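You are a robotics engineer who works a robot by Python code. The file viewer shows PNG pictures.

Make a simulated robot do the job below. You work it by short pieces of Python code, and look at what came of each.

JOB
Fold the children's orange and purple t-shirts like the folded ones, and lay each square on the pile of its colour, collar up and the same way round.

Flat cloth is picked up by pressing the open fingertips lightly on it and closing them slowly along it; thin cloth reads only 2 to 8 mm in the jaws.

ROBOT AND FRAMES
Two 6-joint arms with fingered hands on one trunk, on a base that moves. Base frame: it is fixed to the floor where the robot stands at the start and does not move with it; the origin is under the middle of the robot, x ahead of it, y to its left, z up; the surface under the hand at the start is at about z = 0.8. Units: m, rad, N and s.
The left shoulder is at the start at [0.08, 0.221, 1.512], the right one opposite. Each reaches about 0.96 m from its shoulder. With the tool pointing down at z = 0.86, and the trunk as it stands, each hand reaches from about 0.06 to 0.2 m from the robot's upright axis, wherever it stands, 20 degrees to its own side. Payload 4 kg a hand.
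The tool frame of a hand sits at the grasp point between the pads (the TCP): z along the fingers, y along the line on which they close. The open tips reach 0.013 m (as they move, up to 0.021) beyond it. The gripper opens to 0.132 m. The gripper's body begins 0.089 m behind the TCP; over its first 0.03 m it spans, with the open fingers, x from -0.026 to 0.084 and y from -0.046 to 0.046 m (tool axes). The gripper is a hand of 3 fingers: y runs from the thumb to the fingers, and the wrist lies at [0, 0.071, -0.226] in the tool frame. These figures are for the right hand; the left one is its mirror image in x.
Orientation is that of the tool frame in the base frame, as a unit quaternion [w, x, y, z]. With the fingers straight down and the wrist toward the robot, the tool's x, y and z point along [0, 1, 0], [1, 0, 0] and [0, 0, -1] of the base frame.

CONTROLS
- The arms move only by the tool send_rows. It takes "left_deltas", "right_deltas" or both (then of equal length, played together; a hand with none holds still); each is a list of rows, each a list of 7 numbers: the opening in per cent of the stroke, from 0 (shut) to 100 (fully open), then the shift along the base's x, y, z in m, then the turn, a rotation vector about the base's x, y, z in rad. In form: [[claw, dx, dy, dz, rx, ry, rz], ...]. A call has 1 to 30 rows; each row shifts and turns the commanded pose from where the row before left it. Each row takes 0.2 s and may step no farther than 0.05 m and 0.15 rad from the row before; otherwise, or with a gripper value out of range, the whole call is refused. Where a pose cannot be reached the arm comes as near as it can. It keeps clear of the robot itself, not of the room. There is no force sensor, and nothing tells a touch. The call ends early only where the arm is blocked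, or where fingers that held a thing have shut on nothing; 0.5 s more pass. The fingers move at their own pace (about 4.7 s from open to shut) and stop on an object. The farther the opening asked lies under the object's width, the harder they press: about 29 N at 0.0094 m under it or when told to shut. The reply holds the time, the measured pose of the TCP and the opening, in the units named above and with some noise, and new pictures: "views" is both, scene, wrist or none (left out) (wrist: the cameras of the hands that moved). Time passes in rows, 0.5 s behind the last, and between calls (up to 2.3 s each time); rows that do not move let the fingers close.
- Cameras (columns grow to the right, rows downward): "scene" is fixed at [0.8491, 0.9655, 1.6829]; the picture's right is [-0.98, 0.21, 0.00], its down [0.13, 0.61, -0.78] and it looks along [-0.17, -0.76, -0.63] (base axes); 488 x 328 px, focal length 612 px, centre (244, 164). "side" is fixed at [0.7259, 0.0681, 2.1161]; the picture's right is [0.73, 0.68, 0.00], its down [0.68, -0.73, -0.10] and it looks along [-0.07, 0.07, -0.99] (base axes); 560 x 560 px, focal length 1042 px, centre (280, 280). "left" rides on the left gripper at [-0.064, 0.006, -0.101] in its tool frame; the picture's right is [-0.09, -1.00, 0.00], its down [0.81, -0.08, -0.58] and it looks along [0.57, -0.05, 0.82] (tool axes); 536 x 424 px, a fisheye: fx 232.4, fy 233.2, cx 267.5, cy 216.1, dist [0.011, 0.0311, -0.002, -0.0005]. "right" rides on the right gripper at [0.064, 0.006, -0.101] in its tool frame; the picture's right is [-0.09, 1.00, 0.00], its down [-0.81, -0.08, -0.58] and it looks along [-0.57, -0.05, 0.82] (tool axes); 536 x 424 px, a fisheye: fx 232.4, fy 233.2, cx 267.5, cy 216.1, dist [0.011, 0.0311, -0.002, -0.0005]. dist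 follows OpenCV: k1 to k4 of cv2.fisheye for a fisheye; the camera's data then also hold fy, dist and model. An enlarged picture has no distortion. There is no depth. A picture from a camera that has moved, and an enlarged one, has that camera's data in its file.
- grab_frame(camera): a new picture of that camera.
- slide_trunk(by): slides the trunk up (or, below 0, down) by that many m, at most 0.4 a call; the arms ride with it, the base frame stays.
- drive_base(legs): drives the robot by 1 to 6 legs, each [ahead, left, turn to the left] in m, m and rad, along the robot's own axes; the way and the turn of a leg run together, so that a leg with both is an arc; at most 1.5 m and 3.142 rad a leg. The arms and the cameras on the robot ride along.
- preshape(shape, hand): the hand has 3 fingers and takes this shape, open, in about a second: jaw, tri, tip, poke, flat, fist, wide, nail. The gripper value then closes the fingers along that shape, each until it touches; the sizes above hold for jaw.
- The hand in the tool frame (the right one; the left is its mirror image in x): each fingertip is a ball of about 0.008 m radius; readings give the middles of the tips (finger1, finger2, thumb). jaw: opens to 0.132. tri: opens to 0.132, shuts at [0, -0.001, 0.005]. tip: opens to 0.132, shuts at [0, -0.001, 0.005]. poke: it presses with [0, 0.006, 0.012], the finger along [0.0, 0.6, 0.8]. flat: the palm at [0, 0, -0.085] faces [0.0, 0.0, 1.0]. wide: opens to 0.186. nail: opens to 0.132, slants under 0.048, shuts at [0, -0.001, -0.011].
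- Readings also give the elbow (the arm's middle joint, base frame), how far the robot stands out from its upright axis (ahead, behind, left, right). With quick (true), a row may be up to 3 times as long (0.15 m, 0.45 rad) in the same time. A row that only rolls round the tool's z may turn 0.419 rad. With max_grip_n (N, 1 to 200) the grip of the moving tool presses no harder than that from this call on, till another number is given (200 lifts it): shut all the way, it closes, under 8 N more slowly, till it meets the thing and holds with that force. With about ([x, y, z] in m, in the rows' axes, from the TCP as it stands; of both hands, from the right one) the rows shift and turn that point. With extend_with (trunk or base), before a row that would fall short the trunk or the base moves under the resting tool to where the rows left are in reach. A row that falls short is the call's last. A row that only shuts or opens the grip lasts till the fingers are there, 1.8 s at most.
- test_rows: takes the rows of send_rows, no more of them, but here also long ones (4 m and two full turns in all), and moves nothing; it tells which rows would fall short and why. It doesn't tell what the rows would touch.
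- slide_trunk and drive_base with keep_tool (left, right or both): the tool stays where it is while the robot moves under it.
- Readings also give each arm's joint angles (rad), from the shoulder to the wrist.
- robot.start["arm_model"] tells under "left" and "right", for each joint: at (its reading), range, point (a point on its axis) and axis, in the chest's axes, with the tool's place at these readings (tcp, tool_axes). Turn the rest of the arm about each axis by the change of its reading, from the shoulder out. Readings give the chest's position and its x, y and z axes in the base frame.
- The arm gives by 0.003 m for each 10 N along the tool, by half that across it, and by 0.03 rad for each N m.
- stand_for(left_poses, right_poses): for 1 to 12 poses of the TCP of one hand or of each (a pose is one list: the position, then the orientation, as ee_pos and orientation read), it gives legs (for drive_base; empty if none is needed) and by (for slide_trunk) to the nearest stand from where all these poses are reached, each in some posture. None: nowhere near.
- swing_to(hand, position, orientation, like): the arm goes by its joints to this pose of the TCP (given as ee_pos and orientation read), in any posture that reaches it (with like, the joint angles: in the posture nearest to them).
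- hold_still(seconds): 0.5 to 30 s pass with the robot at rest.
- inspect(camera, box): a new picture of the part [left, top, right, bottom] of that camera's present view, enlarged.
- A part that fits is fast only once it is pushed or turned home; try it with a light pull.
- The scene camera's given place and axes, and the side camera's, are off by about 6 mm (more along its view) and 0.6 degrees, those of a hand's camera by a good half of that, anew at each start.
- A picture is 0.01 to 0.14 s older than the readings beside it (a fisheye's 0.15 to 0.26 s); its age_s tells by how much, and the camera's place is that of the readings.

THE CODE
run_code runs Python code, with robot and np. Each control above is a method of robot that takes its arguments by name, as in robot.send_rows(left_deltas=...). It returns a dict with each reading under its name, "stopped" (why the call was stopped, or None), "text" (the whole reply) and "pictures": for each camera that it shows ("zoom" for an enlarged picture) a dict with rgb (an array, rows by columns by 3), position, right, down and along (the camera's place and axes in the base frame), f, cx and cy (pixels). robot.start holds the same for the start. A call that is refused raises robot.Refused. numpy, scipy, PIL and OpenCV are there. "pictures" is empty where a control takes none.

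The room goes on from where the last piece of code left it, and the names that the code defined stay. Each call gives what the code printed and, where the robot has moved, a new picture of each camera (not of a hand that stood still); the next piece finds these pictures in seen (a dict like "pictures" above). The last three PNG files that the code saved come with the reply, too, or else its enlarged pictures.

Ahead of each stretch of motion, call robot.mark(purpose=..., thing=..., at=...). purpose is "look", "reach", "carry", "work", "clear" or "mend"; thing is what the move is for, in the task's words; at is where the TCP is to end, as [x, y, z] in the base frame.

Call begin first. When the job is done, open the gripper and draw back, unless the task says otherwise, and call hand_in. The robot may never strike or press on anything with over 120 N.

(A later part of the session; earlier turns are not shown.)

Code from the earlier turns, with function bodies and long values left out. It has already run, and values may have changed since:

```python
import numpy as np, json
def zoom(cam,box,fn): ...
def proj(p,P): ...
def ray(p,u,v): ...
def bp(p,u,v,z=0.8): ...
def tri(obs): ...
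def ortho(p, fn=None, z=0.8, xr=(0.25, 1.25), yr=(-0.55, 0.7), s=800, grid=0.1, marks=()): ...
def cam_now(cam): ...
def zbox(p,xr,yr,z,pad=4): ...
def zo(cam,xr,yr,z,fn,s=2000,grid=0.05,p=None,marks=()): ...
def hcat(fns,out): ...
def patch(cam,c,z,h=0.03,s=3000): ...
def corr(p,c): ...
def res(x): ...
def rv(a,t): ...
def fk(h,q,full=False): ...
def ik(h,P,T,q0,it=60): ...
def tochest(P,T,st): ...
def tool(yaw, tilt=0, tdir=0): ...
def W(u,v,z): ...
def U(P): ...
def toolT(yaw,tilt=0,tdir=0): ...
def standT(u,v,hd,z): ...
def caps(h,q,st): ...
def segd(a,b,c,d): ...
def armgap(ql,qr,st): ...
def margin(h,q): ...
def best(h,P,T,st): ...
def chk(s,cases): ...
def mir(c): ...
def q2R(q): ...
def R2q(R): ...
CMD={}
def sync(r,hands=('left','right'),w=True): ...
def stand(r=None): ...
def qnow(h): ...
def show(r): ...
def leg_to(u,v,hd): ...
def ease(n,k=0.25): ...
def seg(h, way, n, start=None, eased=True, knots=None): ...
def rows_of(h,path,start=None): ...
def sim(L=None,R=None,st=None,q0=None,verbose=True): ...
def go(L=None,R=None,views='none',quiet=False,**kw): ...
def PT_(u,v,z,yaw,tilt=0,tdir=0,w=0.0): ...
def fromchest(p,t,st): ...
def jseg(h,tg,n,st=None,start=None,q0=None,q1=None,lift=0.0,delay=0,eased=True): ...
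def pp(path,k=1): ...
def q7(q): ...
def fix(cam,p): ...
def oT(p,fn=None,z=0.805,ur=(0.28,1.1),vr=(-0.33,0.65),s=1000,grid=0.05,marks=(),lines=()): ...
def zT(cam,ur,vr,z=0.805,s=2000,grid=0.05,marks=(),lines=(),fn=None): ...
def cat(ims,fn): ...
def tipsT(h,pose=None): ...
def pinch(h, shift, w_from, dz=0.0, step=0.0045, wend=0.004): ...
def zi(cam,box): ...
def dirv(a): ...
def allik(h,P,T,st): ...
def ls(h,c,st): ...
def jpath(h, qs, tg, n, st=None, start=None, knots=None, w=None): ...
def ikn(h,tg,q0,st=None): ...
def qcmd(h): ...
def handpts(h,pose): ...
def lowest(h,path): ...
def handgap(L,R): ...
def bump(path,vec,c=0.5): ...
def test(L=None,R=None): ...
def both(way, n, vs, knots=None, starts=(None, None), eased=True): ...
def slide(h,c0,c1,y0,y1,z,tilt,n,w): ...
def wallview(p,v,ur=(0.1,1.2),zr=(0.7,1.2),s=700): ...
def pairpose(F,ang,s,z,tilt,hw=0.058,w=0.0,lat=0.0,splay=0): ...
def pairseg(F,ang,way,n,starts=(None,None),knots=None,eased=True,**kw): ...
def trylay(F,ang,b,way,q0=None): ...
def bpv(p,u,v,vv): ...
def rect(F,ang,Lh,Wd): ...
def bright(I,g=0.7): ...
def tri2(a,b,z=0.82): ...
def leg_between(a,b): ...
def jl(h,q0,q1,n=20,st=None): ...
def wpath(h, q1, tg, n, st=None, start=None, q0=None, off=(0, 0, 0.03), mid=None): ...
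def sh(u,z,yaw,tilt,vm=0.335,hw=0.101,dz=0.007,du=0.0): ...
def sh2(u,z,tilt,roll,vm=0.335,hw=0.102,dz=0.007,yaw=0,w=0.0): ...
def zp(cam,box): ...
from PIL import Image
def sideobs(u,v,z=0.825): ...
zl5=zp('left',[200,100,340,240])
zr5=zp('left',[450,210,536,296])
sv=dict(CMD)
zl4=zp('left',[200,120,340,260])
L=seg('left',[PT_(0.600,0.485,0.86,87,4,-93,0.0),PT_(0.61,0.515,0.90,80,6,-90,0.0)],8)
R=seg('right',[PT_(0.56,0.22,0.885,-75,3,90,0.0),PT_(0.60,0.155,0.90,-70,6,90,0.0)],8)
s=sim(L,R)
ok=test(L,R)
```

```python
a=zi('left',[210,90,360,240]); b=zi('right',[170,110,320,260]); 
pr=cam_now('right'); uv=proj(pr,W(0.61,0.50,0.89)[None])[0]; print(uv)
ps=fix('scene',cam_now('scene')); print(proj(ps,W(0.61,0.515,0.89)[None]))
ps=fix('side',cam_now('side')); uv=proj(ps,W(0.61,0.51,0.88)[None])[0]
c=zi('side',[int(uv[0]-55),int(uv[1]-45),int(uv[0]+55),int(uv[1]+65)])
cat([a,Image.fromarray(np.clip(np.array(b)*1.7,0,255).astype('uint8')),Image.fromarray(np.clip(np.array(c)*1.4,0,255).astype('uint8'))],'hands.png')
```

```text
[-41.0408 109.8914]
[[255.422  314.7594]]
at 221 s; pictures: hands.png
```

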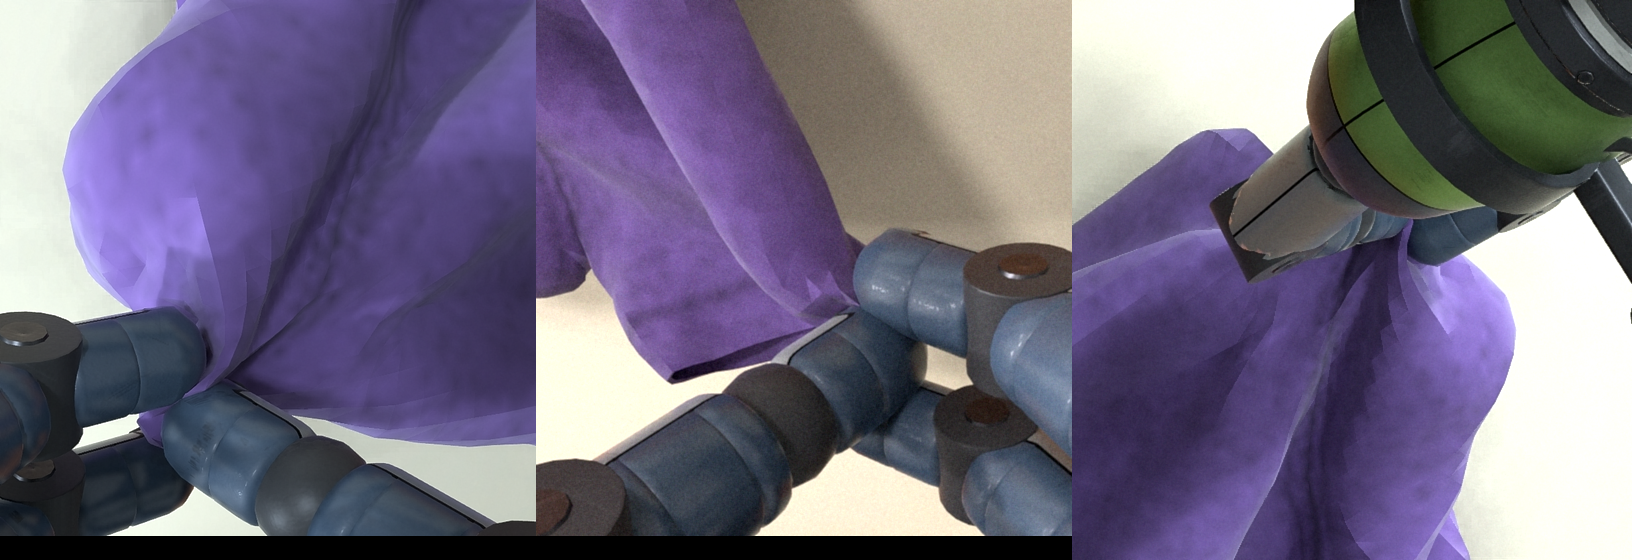

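```python
L=seg('left',[PT_(0.61,0.565,0.915,80,6,-90,0.0)],6)
s=sim(L,None); ok=test(L,None)
if s['ok'] and ok:
    robot.mark(purpose='mend',thing='purple t-shirt left cuff',at=W(0.61,0.565,0.915).tolist())
    r=go(L,None,max_grip_n=1.5)
    zT('side',(0.46,0.82),(0.08,0.60),z=0.83,s=1900,grid=0.05,fn='zs.png')
```

```text
rows 6 step 0.010 turn 0.000 err {'left': np.float64(0.0002), 'right': 0} margin {'left': np.float64(0.21), 'right': 9} jump {'left': np.float64(0.04), 'right': 0} gap 0.296@0 low 0.978 q {'left': [0.26, 0.38, 1.11, -2.4, 1.8, -1.95], 'right': [0.04, 0.32, 1.17, -2.39, 1.76, -1.94]}
every row is in reach
STOPPED stopped in row 6 (left hand): the held thing left the tool; the commanded pose is now the measured one
clock: 222.4
left_ee_pos: [0.7093, 0.4342, 0.9148]
left_orientation: [0.001, 0.186, 0.981, -0.053]
left_grip_width: 0.0
left_shape: jaw
left_fingertips: [[-0.0115, 0.0062, 0.0046], [0.0115, 0.005, 0.0056], [-0.0005, -0.0062, 0.004]]
left_joint angles: [0.258, 0.358, 0.0, 1.148, -2.396, 1.815, -1.944]
left_elbow: [0.398, 0.503, 1.194]
right_ee_pos: [0.6173, 0.0349, 0.9004]
right_orientation: [-0.049, 0.996, 0.077, 0.014]
right_grip_width: 0.0
right_shape: jaw
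right_fingertips: [[0.0115, 0.0048, 0.0057], [-0.0119, -0.001, 0.0044], [0.0, -0.0019, 0.0015]]
right_joint angles: [0.042, 0.316, 0.0, 1.168, -2.393, 1.759, -1.939]
right_elbow: [0.293, 0.023, 1.187]
left joints allow a turn about the tool's z of: [0.349, -1.571]
trunk travel left (down, up): [-0.784, 0.056]
robot x, y, heading: [0.1055, 0.2938, -0.199]
stands out: [0.65, 0.29, 0.41, 0.3]
chest position: [0.1138, 0.2911, 1.5316]
chest axes: [[0.9806, -0.1958, -0.0028], [0.1958, 0.9806, -0.0002], [0.0027, -0.0003, 1.0]]
stopped in row 6 (left hand): the held thing left the tool; the commanded pose is now the measured one
t 222.4 stopped stopped in row 6 (left hand): the held thing left the tool; the commanded pose is now the measured one base [0.1055, 0.2938, -0.199] chest z 1.5316
  left uvz [0.6105 0.5648 0.9148] err [0. 0. 0.] rot 0.000 w 0.0 q [ 0.26  0.36  1.15 -2.4   1.82 -1.94] tips [[-0.0115, 0.0062, 0.0046], [0.0115, 0.005, 0.0056], [-0.0005, -0.0062, 0.004]]
  right uvz [0.5985 0.1552 0.9004] err [-0.0015  0.0002  0.0004] rot 0.004 w 0.0 q [ 0.04  0.32  1.17 -2.39  1.76 -1.94] tips [[0.0115, 0.0048, 0.0057], [-0.0119, -0.001, 0.0044], [0.0, -0.0019, 0.0015]]
at 222 s; pictures: scene, left, side, zs.png
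```

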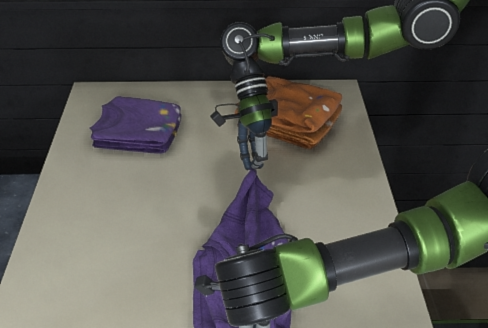

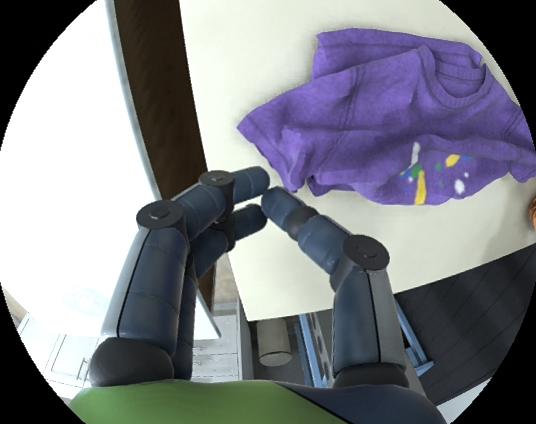

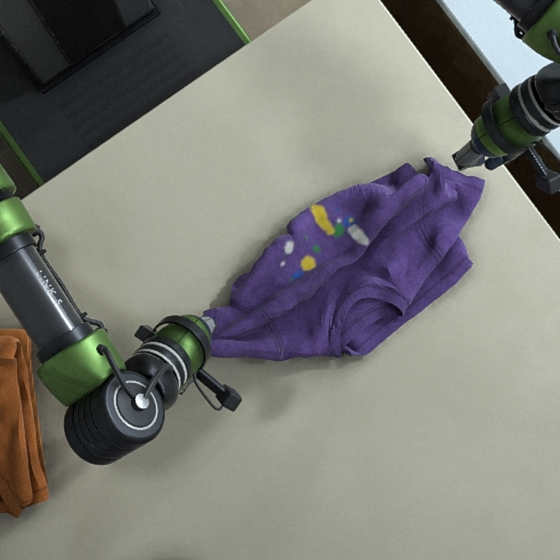

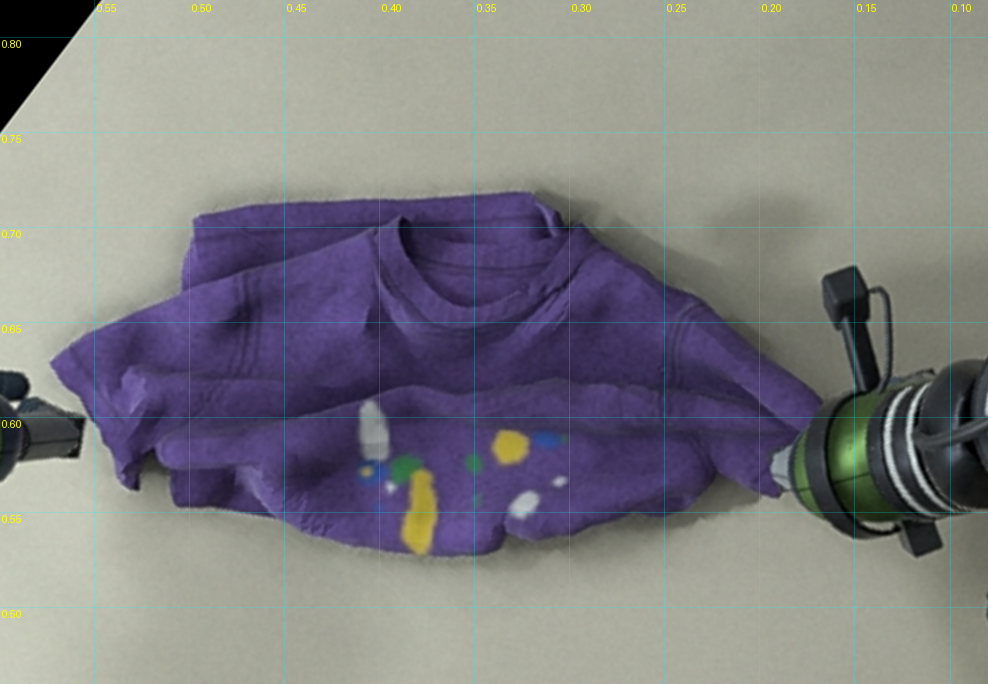

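```python
zl6=zp('left',[215,75,345,205])
a=oT(zl6,None,z=0.806,ur=(0.55,0.69),vr=(0.48,0.61),s=4500,grid=0.01)
b=zT('side',(0.55,0.69),(0.48,0.61),z=0.806,s=4500,grid=0.01)
cat([Image.fromarray(zl6['rgb']),a,b],'hands.png')
ls('left',(0.621,0.556,0.8135,85,2,-95),stand())
```

```text
left (0.621, 0.556, 0.8135, 85, 2, -95) [[0.21, 0.56, 0.51, 0.71, -1.38, 1.02], [0.21, 0.55, 0.51, -2.43, 1.38, -2.12]]
at 222 s; pictures: hands.png
```

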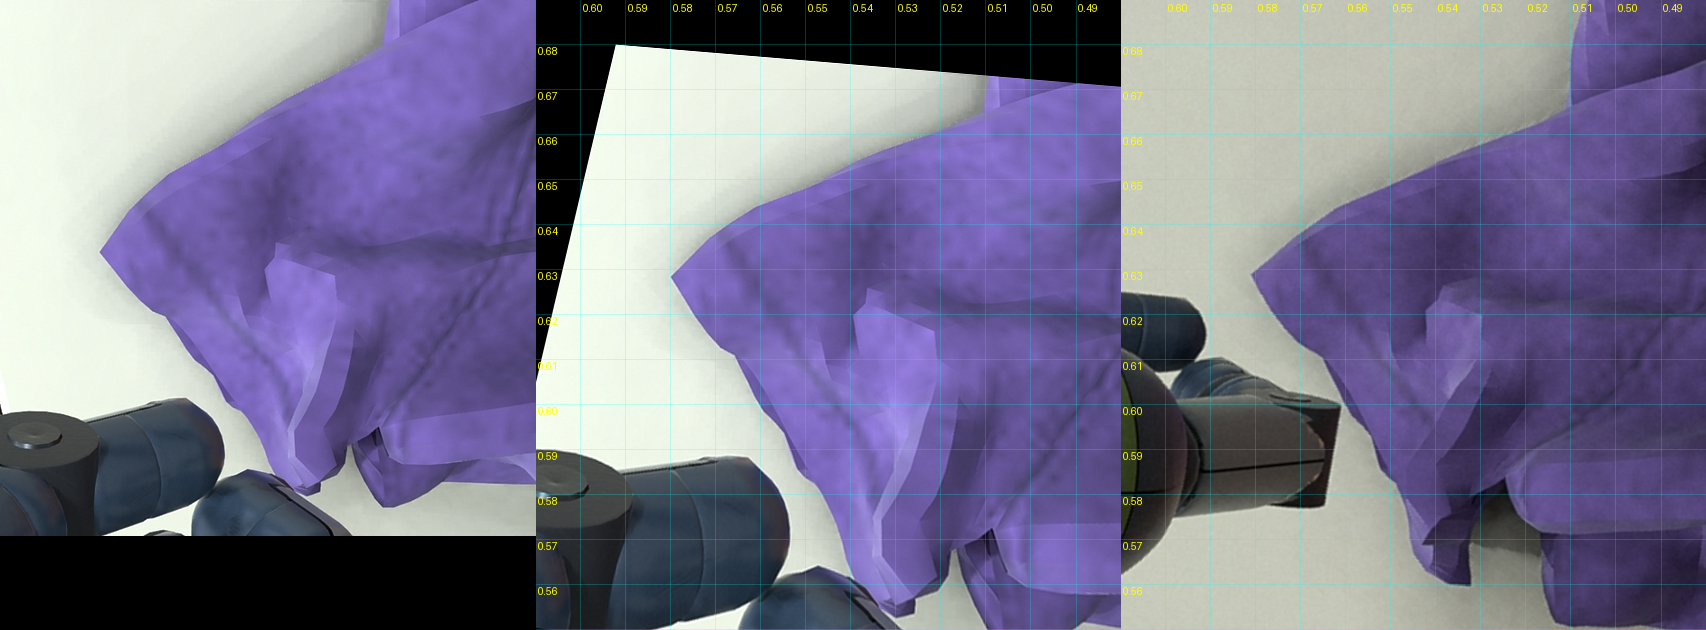

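```python
CMD['left']=(CMD['left'][0],CMD['left'][1],0.0)
L=seg('left',[PT_(0.630,0.561,0.85,93,2,-87,0.03),PT_(0.631,0.560,0.8135,93,2,-87,0.03)],9)
sv=dict(CMD); CMD['left']=L[-1]
P=pinch('left',0.75*dirv(93),0.03); CMD.update(sv)
s=sim(L+P,None); ok=test(L+P,None)
if s['ok'] and ok:
    robot.mark(purpose='reach',thing='purple t-shirt left cuff',at=W(0.631,0.569,0.8135).tolist())
    r=go(L+P,None,max_grip_n=200)
    zi('left',[200,120,340,260]).save('hands.png')
```

```text
rows 16 step 0.015 turn 0.049 err {'left': np.float64(0.0001), 'right': 0} margin {'left': np.float64(0.23), 'right': 9} jump {'left': np.float64(0.11), 'right': 0} gap 0.332@8 low 0.890 q {'left': [0.24, 0.57, 0.49, -2.39, 1.31, -2.05], 'right': [0.04, 0.32, 1.17, -2.39, 1.76, -1.94]}
every row is in reach
t 226.0 stopped None base [0.1055, 0.2938, -0.199] chest z 1.5316
  left uvz [0.6311 0.5698 0.8131] err [ 0.0006  0.0001 -0.0004] rot 0.006 w 0.0103 q [ 0.24  0.52  0.59 -2.4   1.34 -2.01] tips [[-0.0122, 0.0071, 0.0026], [0.0117, 0.007, 0.0023], [-0.0003, -0.0038, -0.0008]]
  right uvz [0.5985 0.1551 0.9004] err [-0.0015  0.0001  0.0004] rot 0.004 w 0.0 q [ 0.04  0.32  1.17 -2.39  1.76 -1.94] tips [[0.0115, 0.0048, 0.0057], [-0.0119, -0.0013, 0.0039], [0.0, -0.0019, 0.0015]]
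at 226 s; pictures: scene, left, side, hands.png
```

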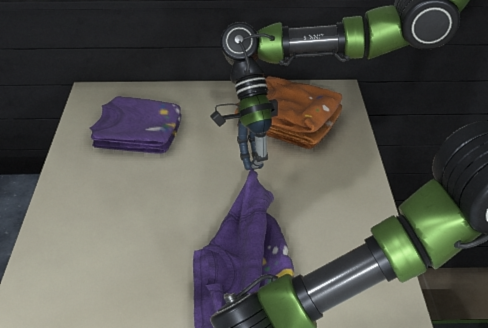

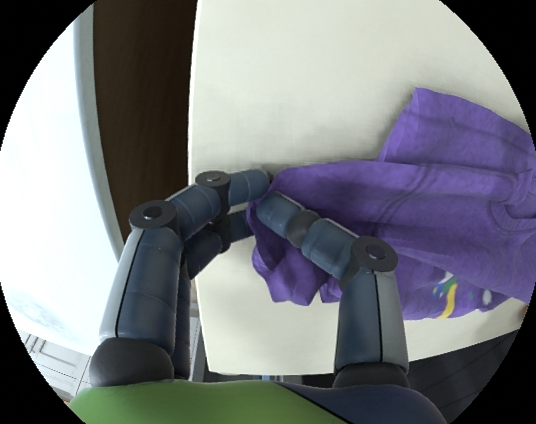

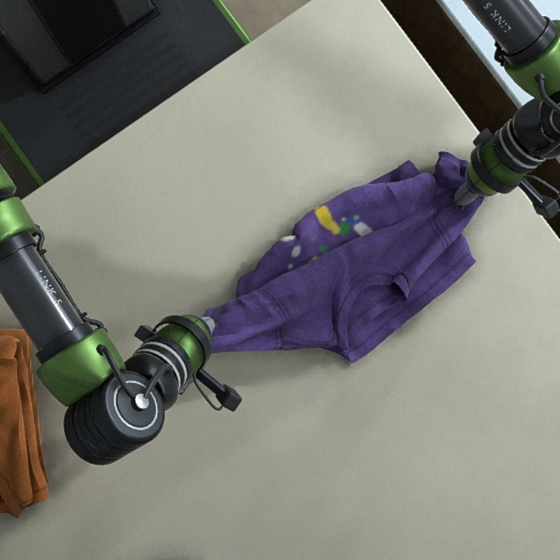

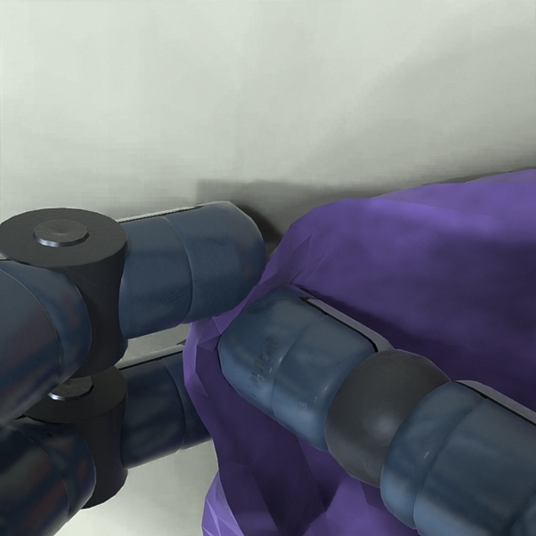

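```python
def cuffs(way,n,vm=0.32,hw=0.2,**k):
    L=seg('left',[PT_(x[0],(x[5] if len(x)>5 else vm)+hw,x[1],x[2],x[3],-x[4],0.0) for x in way],n,**k)
    R=seg('right',[PT_(x[0],(x[5] if len(x)>5 else vm)-hw,x[1],-x[2],x[3],x[4],0.0) for x in way],n,**k)
    return L,R
L,R=cuffs([(0.625,0.95,88,10,80,0.352),(0.66,1.08,90,22,60,0.34),(0.75,1.17,92,28,52,0.328),(0.85,1.17,92,30,50,0.32)],20,hw=0.202,knots=[0,0.25,0.52,0.79,1])
s=sim(L,R); ok=test(L,R)
print([round(np.linalg.norm(a[0]-b[0]),3) for a,b in zip(L,R)])
if s['ok'] and ok:
    robot.mark(purpose='carry',thing='purple t-shirt',at=W(0.85,0.522,1.17).tolist())
    r=go(L,R)
```

```text
rows 20 step 0.035 turn 0.077 err {'left': np.float64(0.0001), 'right': np.float64(0.0001)} margin {'left': np.float64(0.15), 'right': np.float64(0.24)} jump {'left': np.float64(0.14), 'right': np.float64(0.13)} gap 0.332@0 low 0.900 q {'left': [0.22, 0.94, 0.73, -1.99, 1.58, -1.81], 'right': [0.18, 0.91, 0.77, -2.0, 1.56, -1.78]}
every row is in reach
[np.float64(0.422), np.float64(0.418), np.float64(0.414), np.float64(0.41), np.float64(0.406), np.float64(0.404), np.float64(0.403), np.float64(0.403), np.float64(0.403), np.float64(0.404), np.float64(0.404), np.float64(0.404), np.float64(0.404), np.float64(0.404), np.float64(0.404), np.float64(0.404), np.float64(0.404), np.float64(0.404), np.float64(0.404), np.float64(0.404)]
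t 231.4 stopped None base [0.1055, 0.2938, -0.199] chest z 1.5316
  left uvz [0.8499 0.5224 1.1696] err [-0.0001  0.0004 -0.0004] rot 0.005 w 0.007 q [ 0.22  0.89  0.83 -2.    1.6  -1.76] tips [[-0.0116, 0.0067, 0.0025], [0.0121, 0.0059, 0.0041], [-0.0003, -0.0038, -0.0008]]
  right uvz [0.8483 0.1185 1.1707] err [-0.0017  0.0005  0.0007] rot 0.005 w 0.0 q [ 0.18  0.87  0.89 -2.    1.58 -1.73] tips [[0.0116, 0.0004, 0.0035], [-0.0119, -0.0031, 0.0031], [0.0005, 0.0019, 0.0005]]
at 231 s; pictures: scene, right, left, side
```

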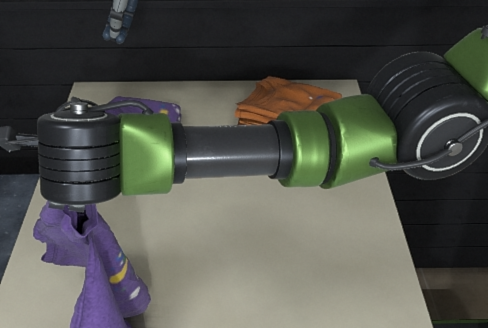

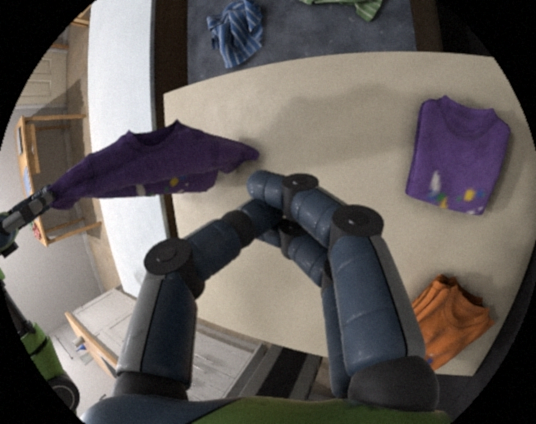

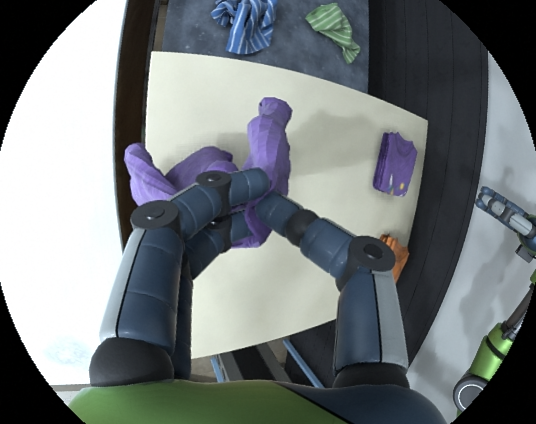

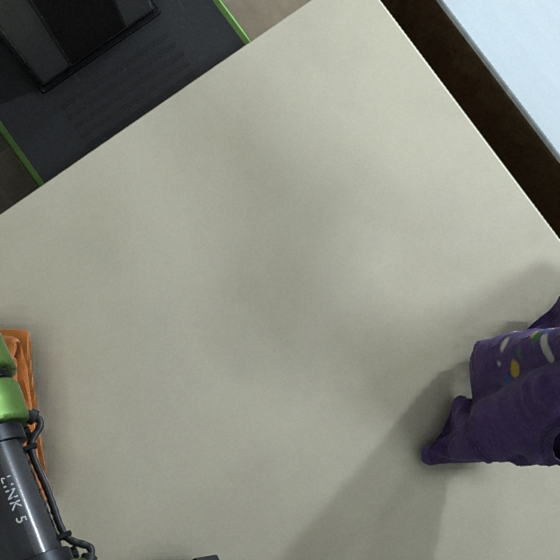

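```python
zr7=zp('right',[150,90,290,230]); zl7=zp('left',[220,80,320,180]); zs7=zp('side',[400,330,560,490]); zc7=zp('scene',[10,180,170,328])
B=lambda p,k:Image.fromarray(np.clip(p['rgb']*k,0,255).astype('uint8'))
cat([B(zr7,1.8),B(zl7,1.0)],'hands.png'); cat([B(zs7,1.8),B(zc7,1.4)],'zs.png')
B(zp('right',[30,60,280,260]),1.8).save('r2.png')
```

```text
at 235 s; pictures: hands.png, zs.png, r2.png
```

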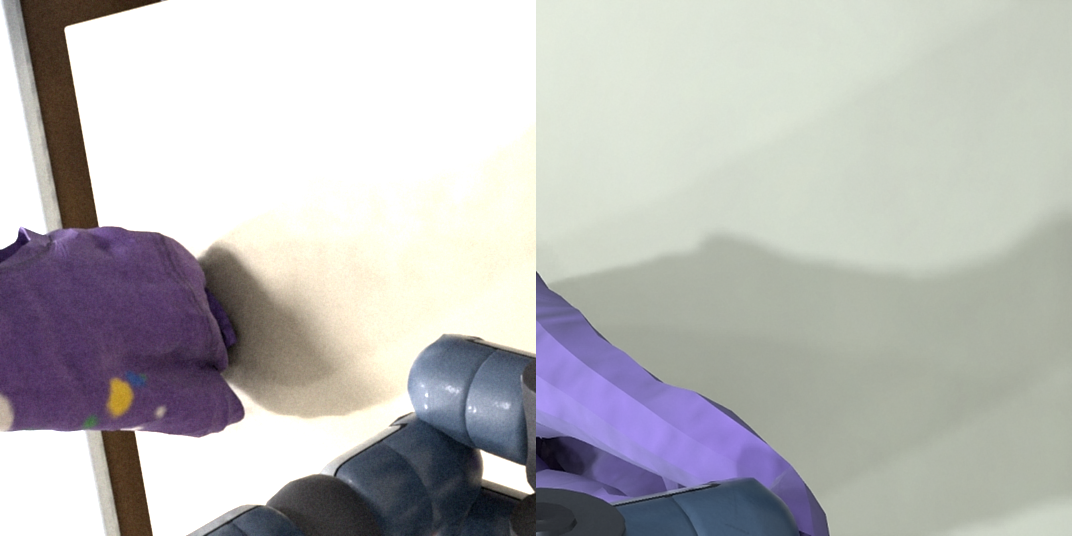

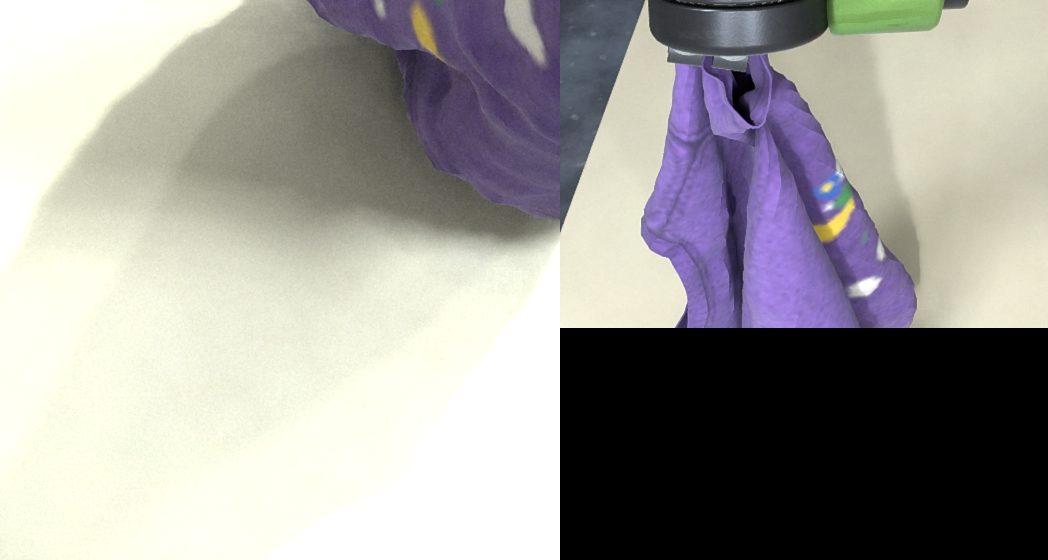

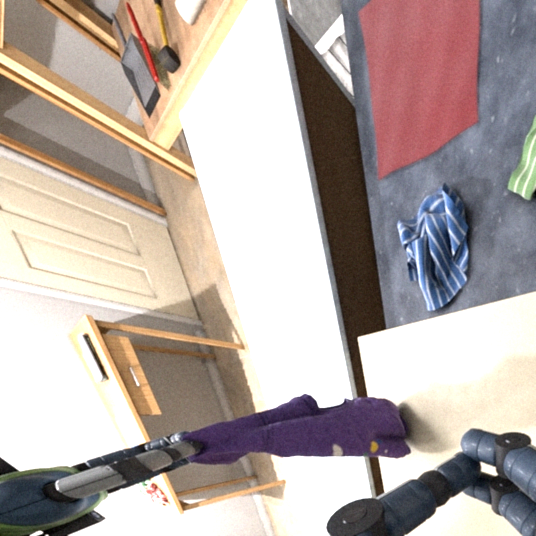

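```python
st=stand()
for c in [(0.70,0.27,1.29,92,40,-40),(0.72,0.27,1.29,92,45,-30),(0.72,0.27,1.29,100,45,-20),(0.75,0.27,1.29,100,45,-20)]: ls('left',c,st)
for c in [(0.60,0.06,1.0,-85,15,80),(0.62,0.05,1.02,-90,20,70)]: ls('right',c,st)
```

```text
left (0.7, 0.27, 1.29, 92, 40, -40) [[-0.21, 0.49, 1.86, 0.95, -1.43, 1.96], [-0.21, 0.49, 1.86, -2.19, 1.43, -1.18]]
left (0.72, 0.27, 1.29, 92, 45, -30) [[-0.24, 0.46, 1.87, 0.87, -1.34, 1.85], [-0.24, 0.46, 1.87, -2.28, 1.34, -1.3]]
left (0.72, 0.27, 1.29, 100, 45, -20) [[-0.3, 0.44, 1.92, 0.67, -1.26, 1.96], [-0.3, 0.44, 1.92, -2.47, 1.26, -1.18]]
left (0.75, 0.27, 1.29, 100, 45, -20) [[-0.28, 0.5, 1.81, 0.7, -1.24, 1.92], [-0.28, 0.5, 1.81, -2.45, 1.24, -1.22]]
right (0.6, 0.06, 1.0, -85, 15, 80) [[0.31, 0.31, 1.41, 0.96, -1.94, 1.41], [0.31, 0.31, 1.41, -2.18, 1.94, -1.73]]
right (0.62, 0.05, 1.02, -90, 20, 70) [[0.36, 0.33, 1.41, 1.05, -1.89, 1.44], [0.36, 0.33, 1.41, -2.09, 1.89, -1.7]]
at 235 s; pictures: none, as the robot has not moved
```

```python
L=seg('left',[PT_(0.82,0.49,1.27,93,40,-40,0.0),PT_(0.77,0.39,1.31,93,43,-35,0.0),PT_(0.71,0.27,1.31,93,43,-35,0.0)],20)
R=seg('right',[PT_(0.72,0.03,1.12,-90,24,60,0.03),PT_(0.60,0.02,1.04,-88,20,70,0.03)],14)
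s=sim(L,R); ok=test(L,R)
if s['ok'] and ok and s['gap']>0.05:
    robot.mark(purpose='mend',thing='purple t-shirt',at=W(0.71,0.27,1.31).tolist())
    r=go(L,R)
```

```text
rows 20 step 0.028 turn 0.041 err {'left': np.float64(0.0001), 'right': np.float64(0.0001)} margin {'left': np.float64(0.39), 'right': np.float64(0.01)} jump {'left': np.float64(0.11), 'right': np.float64(0.08)} gap 0.277@19 low 1.110 q {'left': [-0.22, 0.5, 1.89, -2.24, 1.4, -1.19], 'right': [0.43, 0.32, 1.48, -2.07, 2.0, -1.7]}
every row is in reach
t 242.8 stopped None base [0.1055, 0.2938, -0.199] chest z 1.5316
  left uvz [0.7098 0.2702 1.3099] err [-0.0002  0.0002 -0.0001] rot 0.004 w 0.0067 q [-0.23  0.49  1.92 -2.24  1.41 -1.18] tips [[-0.0116, 0.0067, 0.0025], [0.0121, 0.0059, 0.0041], [-0.0003, -0.0038, -0.0008]]
  right uvz [0.5984 0.021  1.0407] err [-0.0016  0.001   0.0007] rot 0.003 w 0.03 q [ 0.43  0.3   1.52 -2.06  2.01 -1.69] tips [[0.0116, 0.0231, 0.0049], [-0.0126, 0.0229, 0.0062], [-0.0005, -0.024, 0.0041]]
at 243 s; pictures: scene, right, left, side
```

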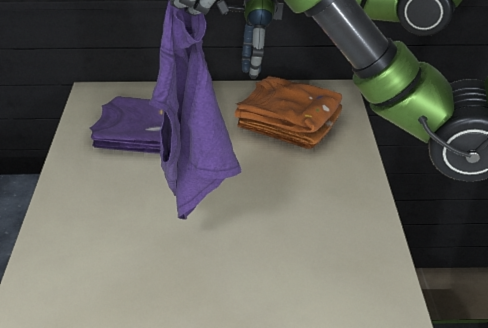

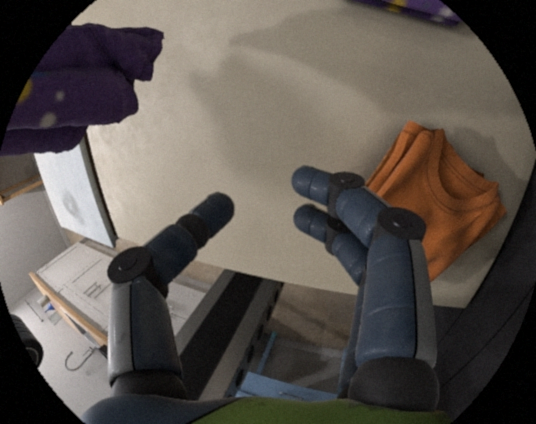

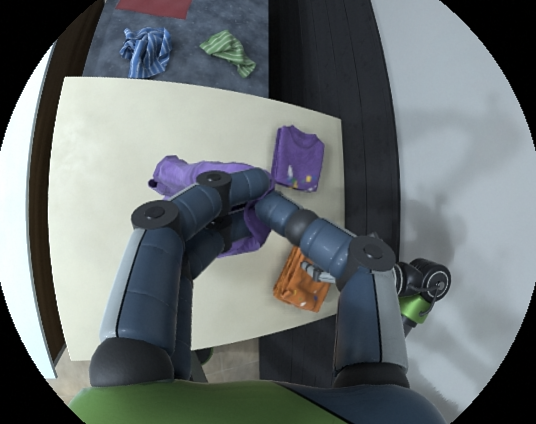

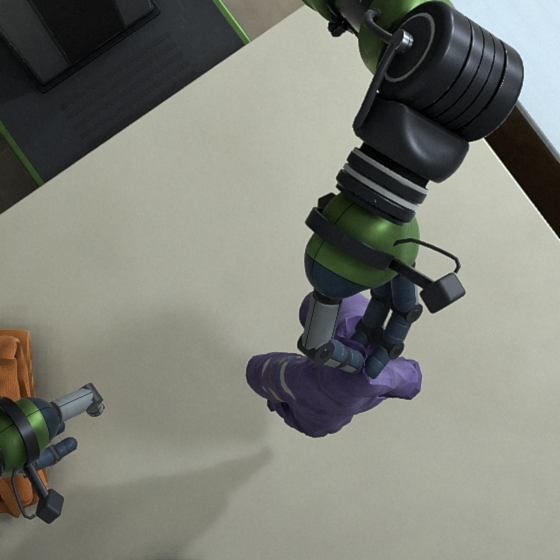

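```python
zc8=zp('scene',[110,0,290,230]); zr8=zp('right',[40,0,180,140]); zs8=zp('side',[230,280,440,460])
cat([B(zc8,1.5),B(zr8,2.5),B(zs8,1.5)],'zs.png')
```

```text
at 243 s; pictures: zs.png
```

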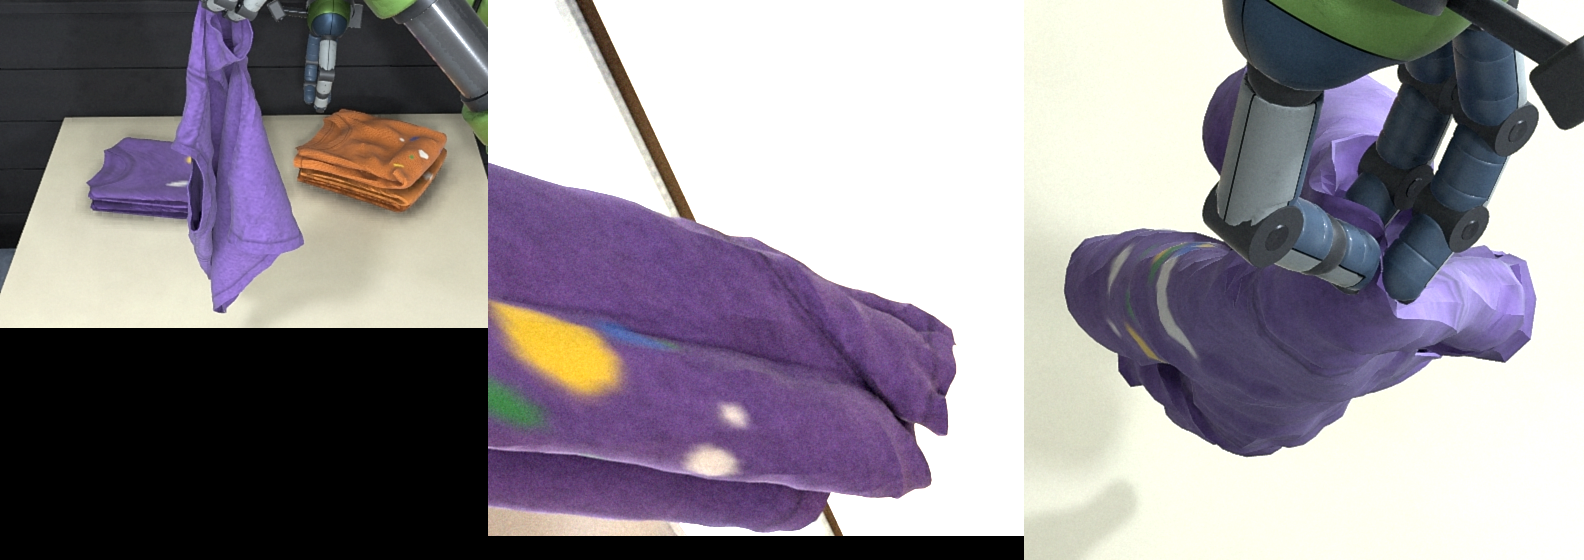

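```python
X,e=tri([(zc8,222,312),(zr8,465,365)]); print(U(X),e)
X,e=tri([(zc8,302,243),(zr8,340,495)]); print(U(X),e)
zt=1.31-(U(tri([(zc8,222,312),(zr8,465,365)])[0])[2]-0.803); print(zt)
L=seg('left',[PT_(0.70,0.285,zt-0.005,93,40,-38,0.0),PT_(0.675,0.37,zt-0.055,92,35,-42,0.0),PT_(0.645,0.47,zt-0.125,92,28,-50,0.0),PT_(0.625,0.54,zt-0.19,90,24,-55,0.0)],16)
R=seg('right',[PT_(0.66,0.12,0.97,-88,10,70,0.03)],8); R=[CMD['right']]*8+R
s=sim(L,R); ok=test(L,R)
if s['ok'] and ok and s['gap']>0.05 and 1.18<zt<1.29:
    robot.mark(purpose='mend',thing='purple t-shirt',at=W(0.625,0.54,zt-0.19).tolist())
    r=go(L,R)
    zT('side',(0.5,0.85),(0.10,0.60),z=0.81,s=1900,grid=0.05,fn='zs.png')
```

```text
[0.7436 0.2547 0.8495] [0.005973241603499952, 0.005973241603499777]
[0.6391 0.2736 0.984 ] [0.009795806727204195, 0.009795806727204377]
1.2634689995462844
rows 16 step 0.032 turn 0.034 err {'left': np.float64(0.0001), 'right': np.float64(0.0002)} margin {'left': np.float64(0.15), 'right': np.float64(0.01)} jump {'left': np.float64(0.06), 'right': np.float64(0.05)} gap 0.267@2 low 1.045 q {'left': [0.33, 0.27, 1.62, -2.02, 1.86, -1.62], 'right': [0.14, 0.41, 1.2, -2.28, 1.69, -1.7]}
every row is in reach
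t 247.6 stopped None base [0.1055, 0.2938, -0.199] chest z 1.5316
  left uvz [0.6245 0.5403 1.0736] err [-0.0005  0.0003  0.0001] rot 0.003 w 0.0067 q [ 0.34  0.26  1.66 -2.02  1.87 -1.61] tips [[-0.0116, 0.0067, 0.0025], [0.0121, 0.0059, 0.0041], [-0.0003, -0.0038, -0.0008]]
  right uvz [0.6583 0.121  0.9708] err [-0.0017  0.001   0.0008] rot 0.008 w 0.03 q [ 0.14  0.38  1.25 -2.28  1.7  -1.69] tips [[0.0116, 0.0231, 0.0049], [-0.0126, 0.0229, 0.0062], [-0.0005, -0.024, 0.0041]]
at 248 s; pictures: scene, right, left, side, zs.png
```

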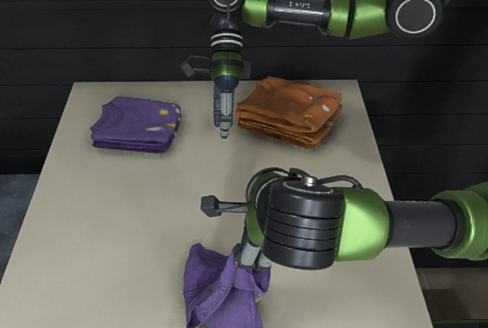

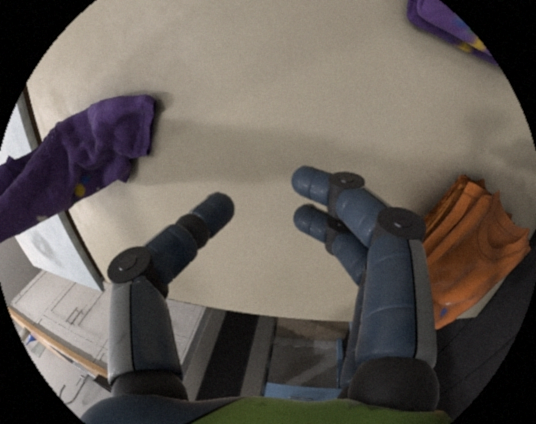

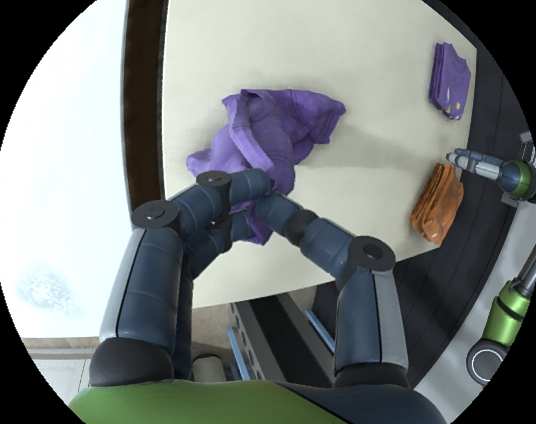

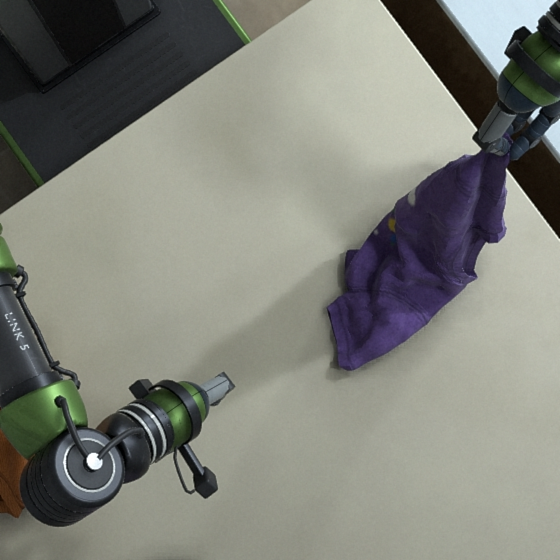

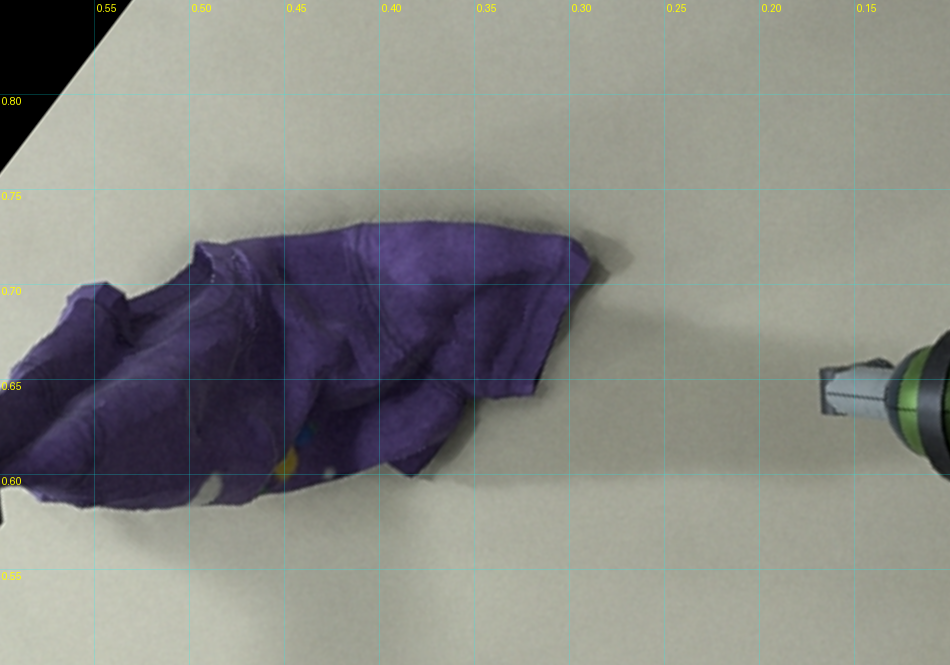

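```python
zr9=zp('right',[100,70,190,170])
a=oT(zr9,None,z=0.806,ur=(0.62,0.76),vr=(0.26,0.39),s=4000,grid=0.01)
b=zT('side',(0.62,0.76),(0.26,0.39),z=0.806,s=4000,grid=0.01)
br=lambda im,k:Image.fromarray(np.clip(np.array(im)*k,0,255).astype('uint8'))
cat([B(zr9,1.8),br(a,1.8),br(b,1.5)],'hands.png')
st=stand()
for c in [(0.712,0.308,0.8135,-88,2,92),(0.712,0.308,0.8135,-88,8,50),(0.712,0.308,0.8135,-88,12,30)]: ls('right',c,st)
```

```text
right (0.712, 0.308, 0.8135, -88, 2, 92) []
right (0.712, 0.308, 0.8135, -88, 8, 50) []
right (0.712, 0.308, 0.8135, -88, 12, 30) []
at 248 s; pictures: hands.png
```

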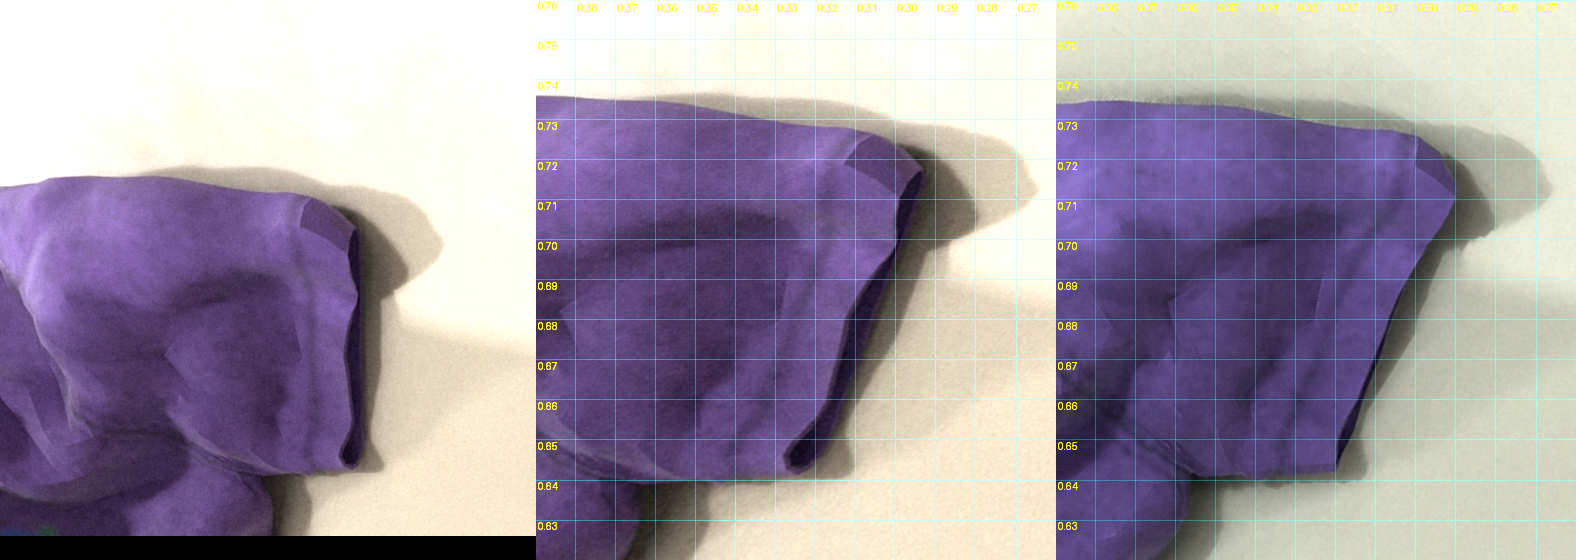

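```python
st0=stand()
def fl(h,c,st):
    a=[q for q in allik(h,W(*c[:3]),toolT(*c[3:]),st) if q[3]<0]
    return [np.round(q,2).tolist() for q in a]
for cz in (1.47,1.44,1.40):
    st=st0[:3]+(cz,); print(cz)
    print(' pinch',fl('right',(0.712,0.308,0.8135,-88,2,92),st))
    print(' left now',fl('left',(0.625,0.54,1.0735,90,24,-55),st))
    for x in [(0.72,1.10,92,28,55),(0.85,1.17,92,32,50),(0.82,1.085,90,30,52),(0.66,0.985,87,26,58),(0.55,0.885,85,20,68),(0.485,0.832,84,16,75)]:
        print('  ',x,fl('left',(x[0],0.52,x[1],x[2],x[3],-x[4]),st),fl('right',(x[0],0.12,x[1],-x[2],x[3],x[4]),st))
```

```text
1.47
 pinch []
 left now [[0.33, 0.32, 1.74, -1.97, 1.93, -1.46]]
   (0.72, 1.1, 92, 28, 55) [[0.26, 0.53, 1.45, -1.96, 1.78, -1.49]] [[0.22, 0.52, 1.47, -1.97, 1.75, -1.47]]
   (0.85, 1.17, 92, 32, 50) [[0.22, 0.94, 0.89, -1.96, 1.64, -1.68]] [[0.19, 0.92, 0.92, -1.97, 1.61, -1.65]]
   (0.82, 1.085, 90, 30, 52) [[0.23, 0.82, 0.88, -1.99, 1.64, -1.8]] [[0.19, 0.8, 0.92, -1.99, 1.61, -1.77]]
   (0.66, 0.985, 87, 26, 58) [[0.28, 0.35, 1.42, -2.02, 1.79, -1.75]] [[0.23, 0.33, 1.44, -2.02, 1.76, -1.72]]
   (0.55, 0.885, 85, 20, 68) [[0.31, 0.11, 1.49, -2.13, 1.82, -1.87]] [[0.26, 0.09, 1.51, -2.13, 1.78, -1.84]]
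   (0.485, 0.832, 84, 16, 75) [[0.33, -0.02, 1.51, -2.23, 1.81, -1.96]] [[0.26, -0.04, 1.53, -2.21, 1.76, -1.92]]
1.44
 pinch []
 left now [[0.33, 0.35, 1.79, -1.94, 1.96, -1.38]]
   (0.72, 1.1, 92, 28, 55) [[0.26, 0.56, 1.49, -1.94, 1.81, -1.43]] [[0.22, 0.55, 1.52, -1.96, 1.78, -1.4]]
   (0.85, 1.17, 92, 32, 50) [[0.22, 0.96, 0.93, -1.95, 1.66, -1.62]] [[0.19, 0.95, 0.96, -1.96, 1.64, -1.59]]
   (0.82, 1.085, 90, 30, 52) [[0.23, 0.83, 0.95, -1.98, 1.67, -1.72]] [[0.19, 0.81, 0.98, -1.99, 1.64, -1.69]]
   (0.66, 0.985, 87, 26, 58) [[0.28, 0.36, 1.49, -2.0, 1.83, -1.67]] [[0.23, 0.35, 1.51, -2.01, 1.79, -1.64]]
   (0.55, 0.885, 85, 20, 68) [[0.31, 0.11, 1.58, -2.11, 1.87, -1.8]] [[0.26, 0.09, 1.6, -2.11, 1.83, -1.76]]
   (0.485, 0.832, 84, 16, 75) [[0.33, -0.03, 1.61, -2.21, 1.86, -1.89]] [[0.26, -0.05, 1.63, -2.2, 1.81, -1.85]]
1.4
 pinch [[-0.24, 0.74, 0.61, -2.39, 1.27, -1.57]]
 left now [[0.33, 0.4, 1.84, -1.9, 1.99, -1.27]]
   (0.72, 1.1, 92, 28, 55) [[0.26, 0.61, 1.54, -1.92, 1.84, -1.34]] [[0.22, 0.6, 1.56, -1.94, 1.81, -1.31]]
   (0.85, 1.17, 92, 32, 50) [[0.22, 1.0, 0.97, -1.95, 1.69, -1.54]] [[0.19, 0.99, 1.0, -1.96, 1.67, -1.52]]
   (0.82, 1.085, 90, 30, 52) [[0.23, 0.85, 1.03, -1.97, 1.71, -1.63]] [[0.19, 0.84, 1.06, -1.98, 1.68, -1.61]]
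   (0.66, 0.985, 87, 26, 58) [[0.28, 0.38, 1.57, -1.97, 1.87, -1.57]] [[0.23, 0.37, 1.59, -1.98, 1.84, -1.54]]
   (0.55, 0.885, 85, 20, 68) [[0.31, 0.11, 1.69, -2.08, 1.93, -1.69]] [[0.26, 0.1, 1.71, -2.08, 1.88, -1.66]]
   (0.485, 0.832, 84, 16, 75) [[0.33, -0.03, 1.73, -2.17, 1.93, -1.79]] [[0.26, -0.05, 1.75, -2.17, 1.88, -1.75]]
at 248 s; pictures: none, as the robot has not moved
```

```python
robot.mark(purpose='reach',thing='purple t-shirt right cuff',at=W(0.713,0.305,0.8135).tolist())
r=robot.slide_trunk(by=-0.13,keep_tool='left'); sync(r); show(r)
R=seg('right',[PT_(0.69,0.22,0.862,-90,6,80,0.03),PT_(0.712,0.303,0.848,-92,2,88,0.03),PT_(0.713,0.306,0.8135,-92,2,88,0.03)],10)
sv=dict(CMD); CMD['right']=R[-1]
P=pinch('right',0.7*dirv(-92),0.03); CMD.update(sv)
s=sim(None,R+P); ok=test(None,R+P)
zT('side',(0.62,0.76),(0.26,0.39),z=0.806,s=4000,grid=0.01,marks=tipsT('right',R[-1]),fn='zs.png')
```

```text
t 250.0 stopped None base [0.1055, 0.2938, -0.199] chest z 1.4018
  left uvz [0.6249 0.5406 1.0742] err [0. 0. 0.] rot 0.000 w 0.0067 q [ 0.34  0.39  1.87 -1.89  2.   -1.26] tips [[-0.0116, 0.0067, 0.0025], [0.0121, 0.0059, 0.0041], [-0.0003, -0.0038, -0.0008]]
  right uvz [0.6587 0.1206 0.8416] err [0. 0. 0.] rot 0.000 w 0.03 q [ 0.14  0.39  1.25 -2.28  1.7  -1.68] tips [[0.0116, 0.0231, 0.0049], [-0.0126, 0.0229, 0.0062], [-0.0005, -0.024, 0.0041]]
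rows 17 step 0.034 turn 0.025 err {'left': 0, 'right': np.float64(0.0)} margin {'left': 9, 'right': np.float64(0.32)} jump {'left': 0, 'right': np.float64(0.1)} gap 0.209@7 low 0.890 q {'left': [0.34, 0.39, 1.87, -1.89, 2.0, -1.26], 'right': [-0.22, 0.7, 0.68, -2.39, 1.26, -1.51]}
every row is in reach
at 250 s; pictures: scene, right, side, zs.png
```

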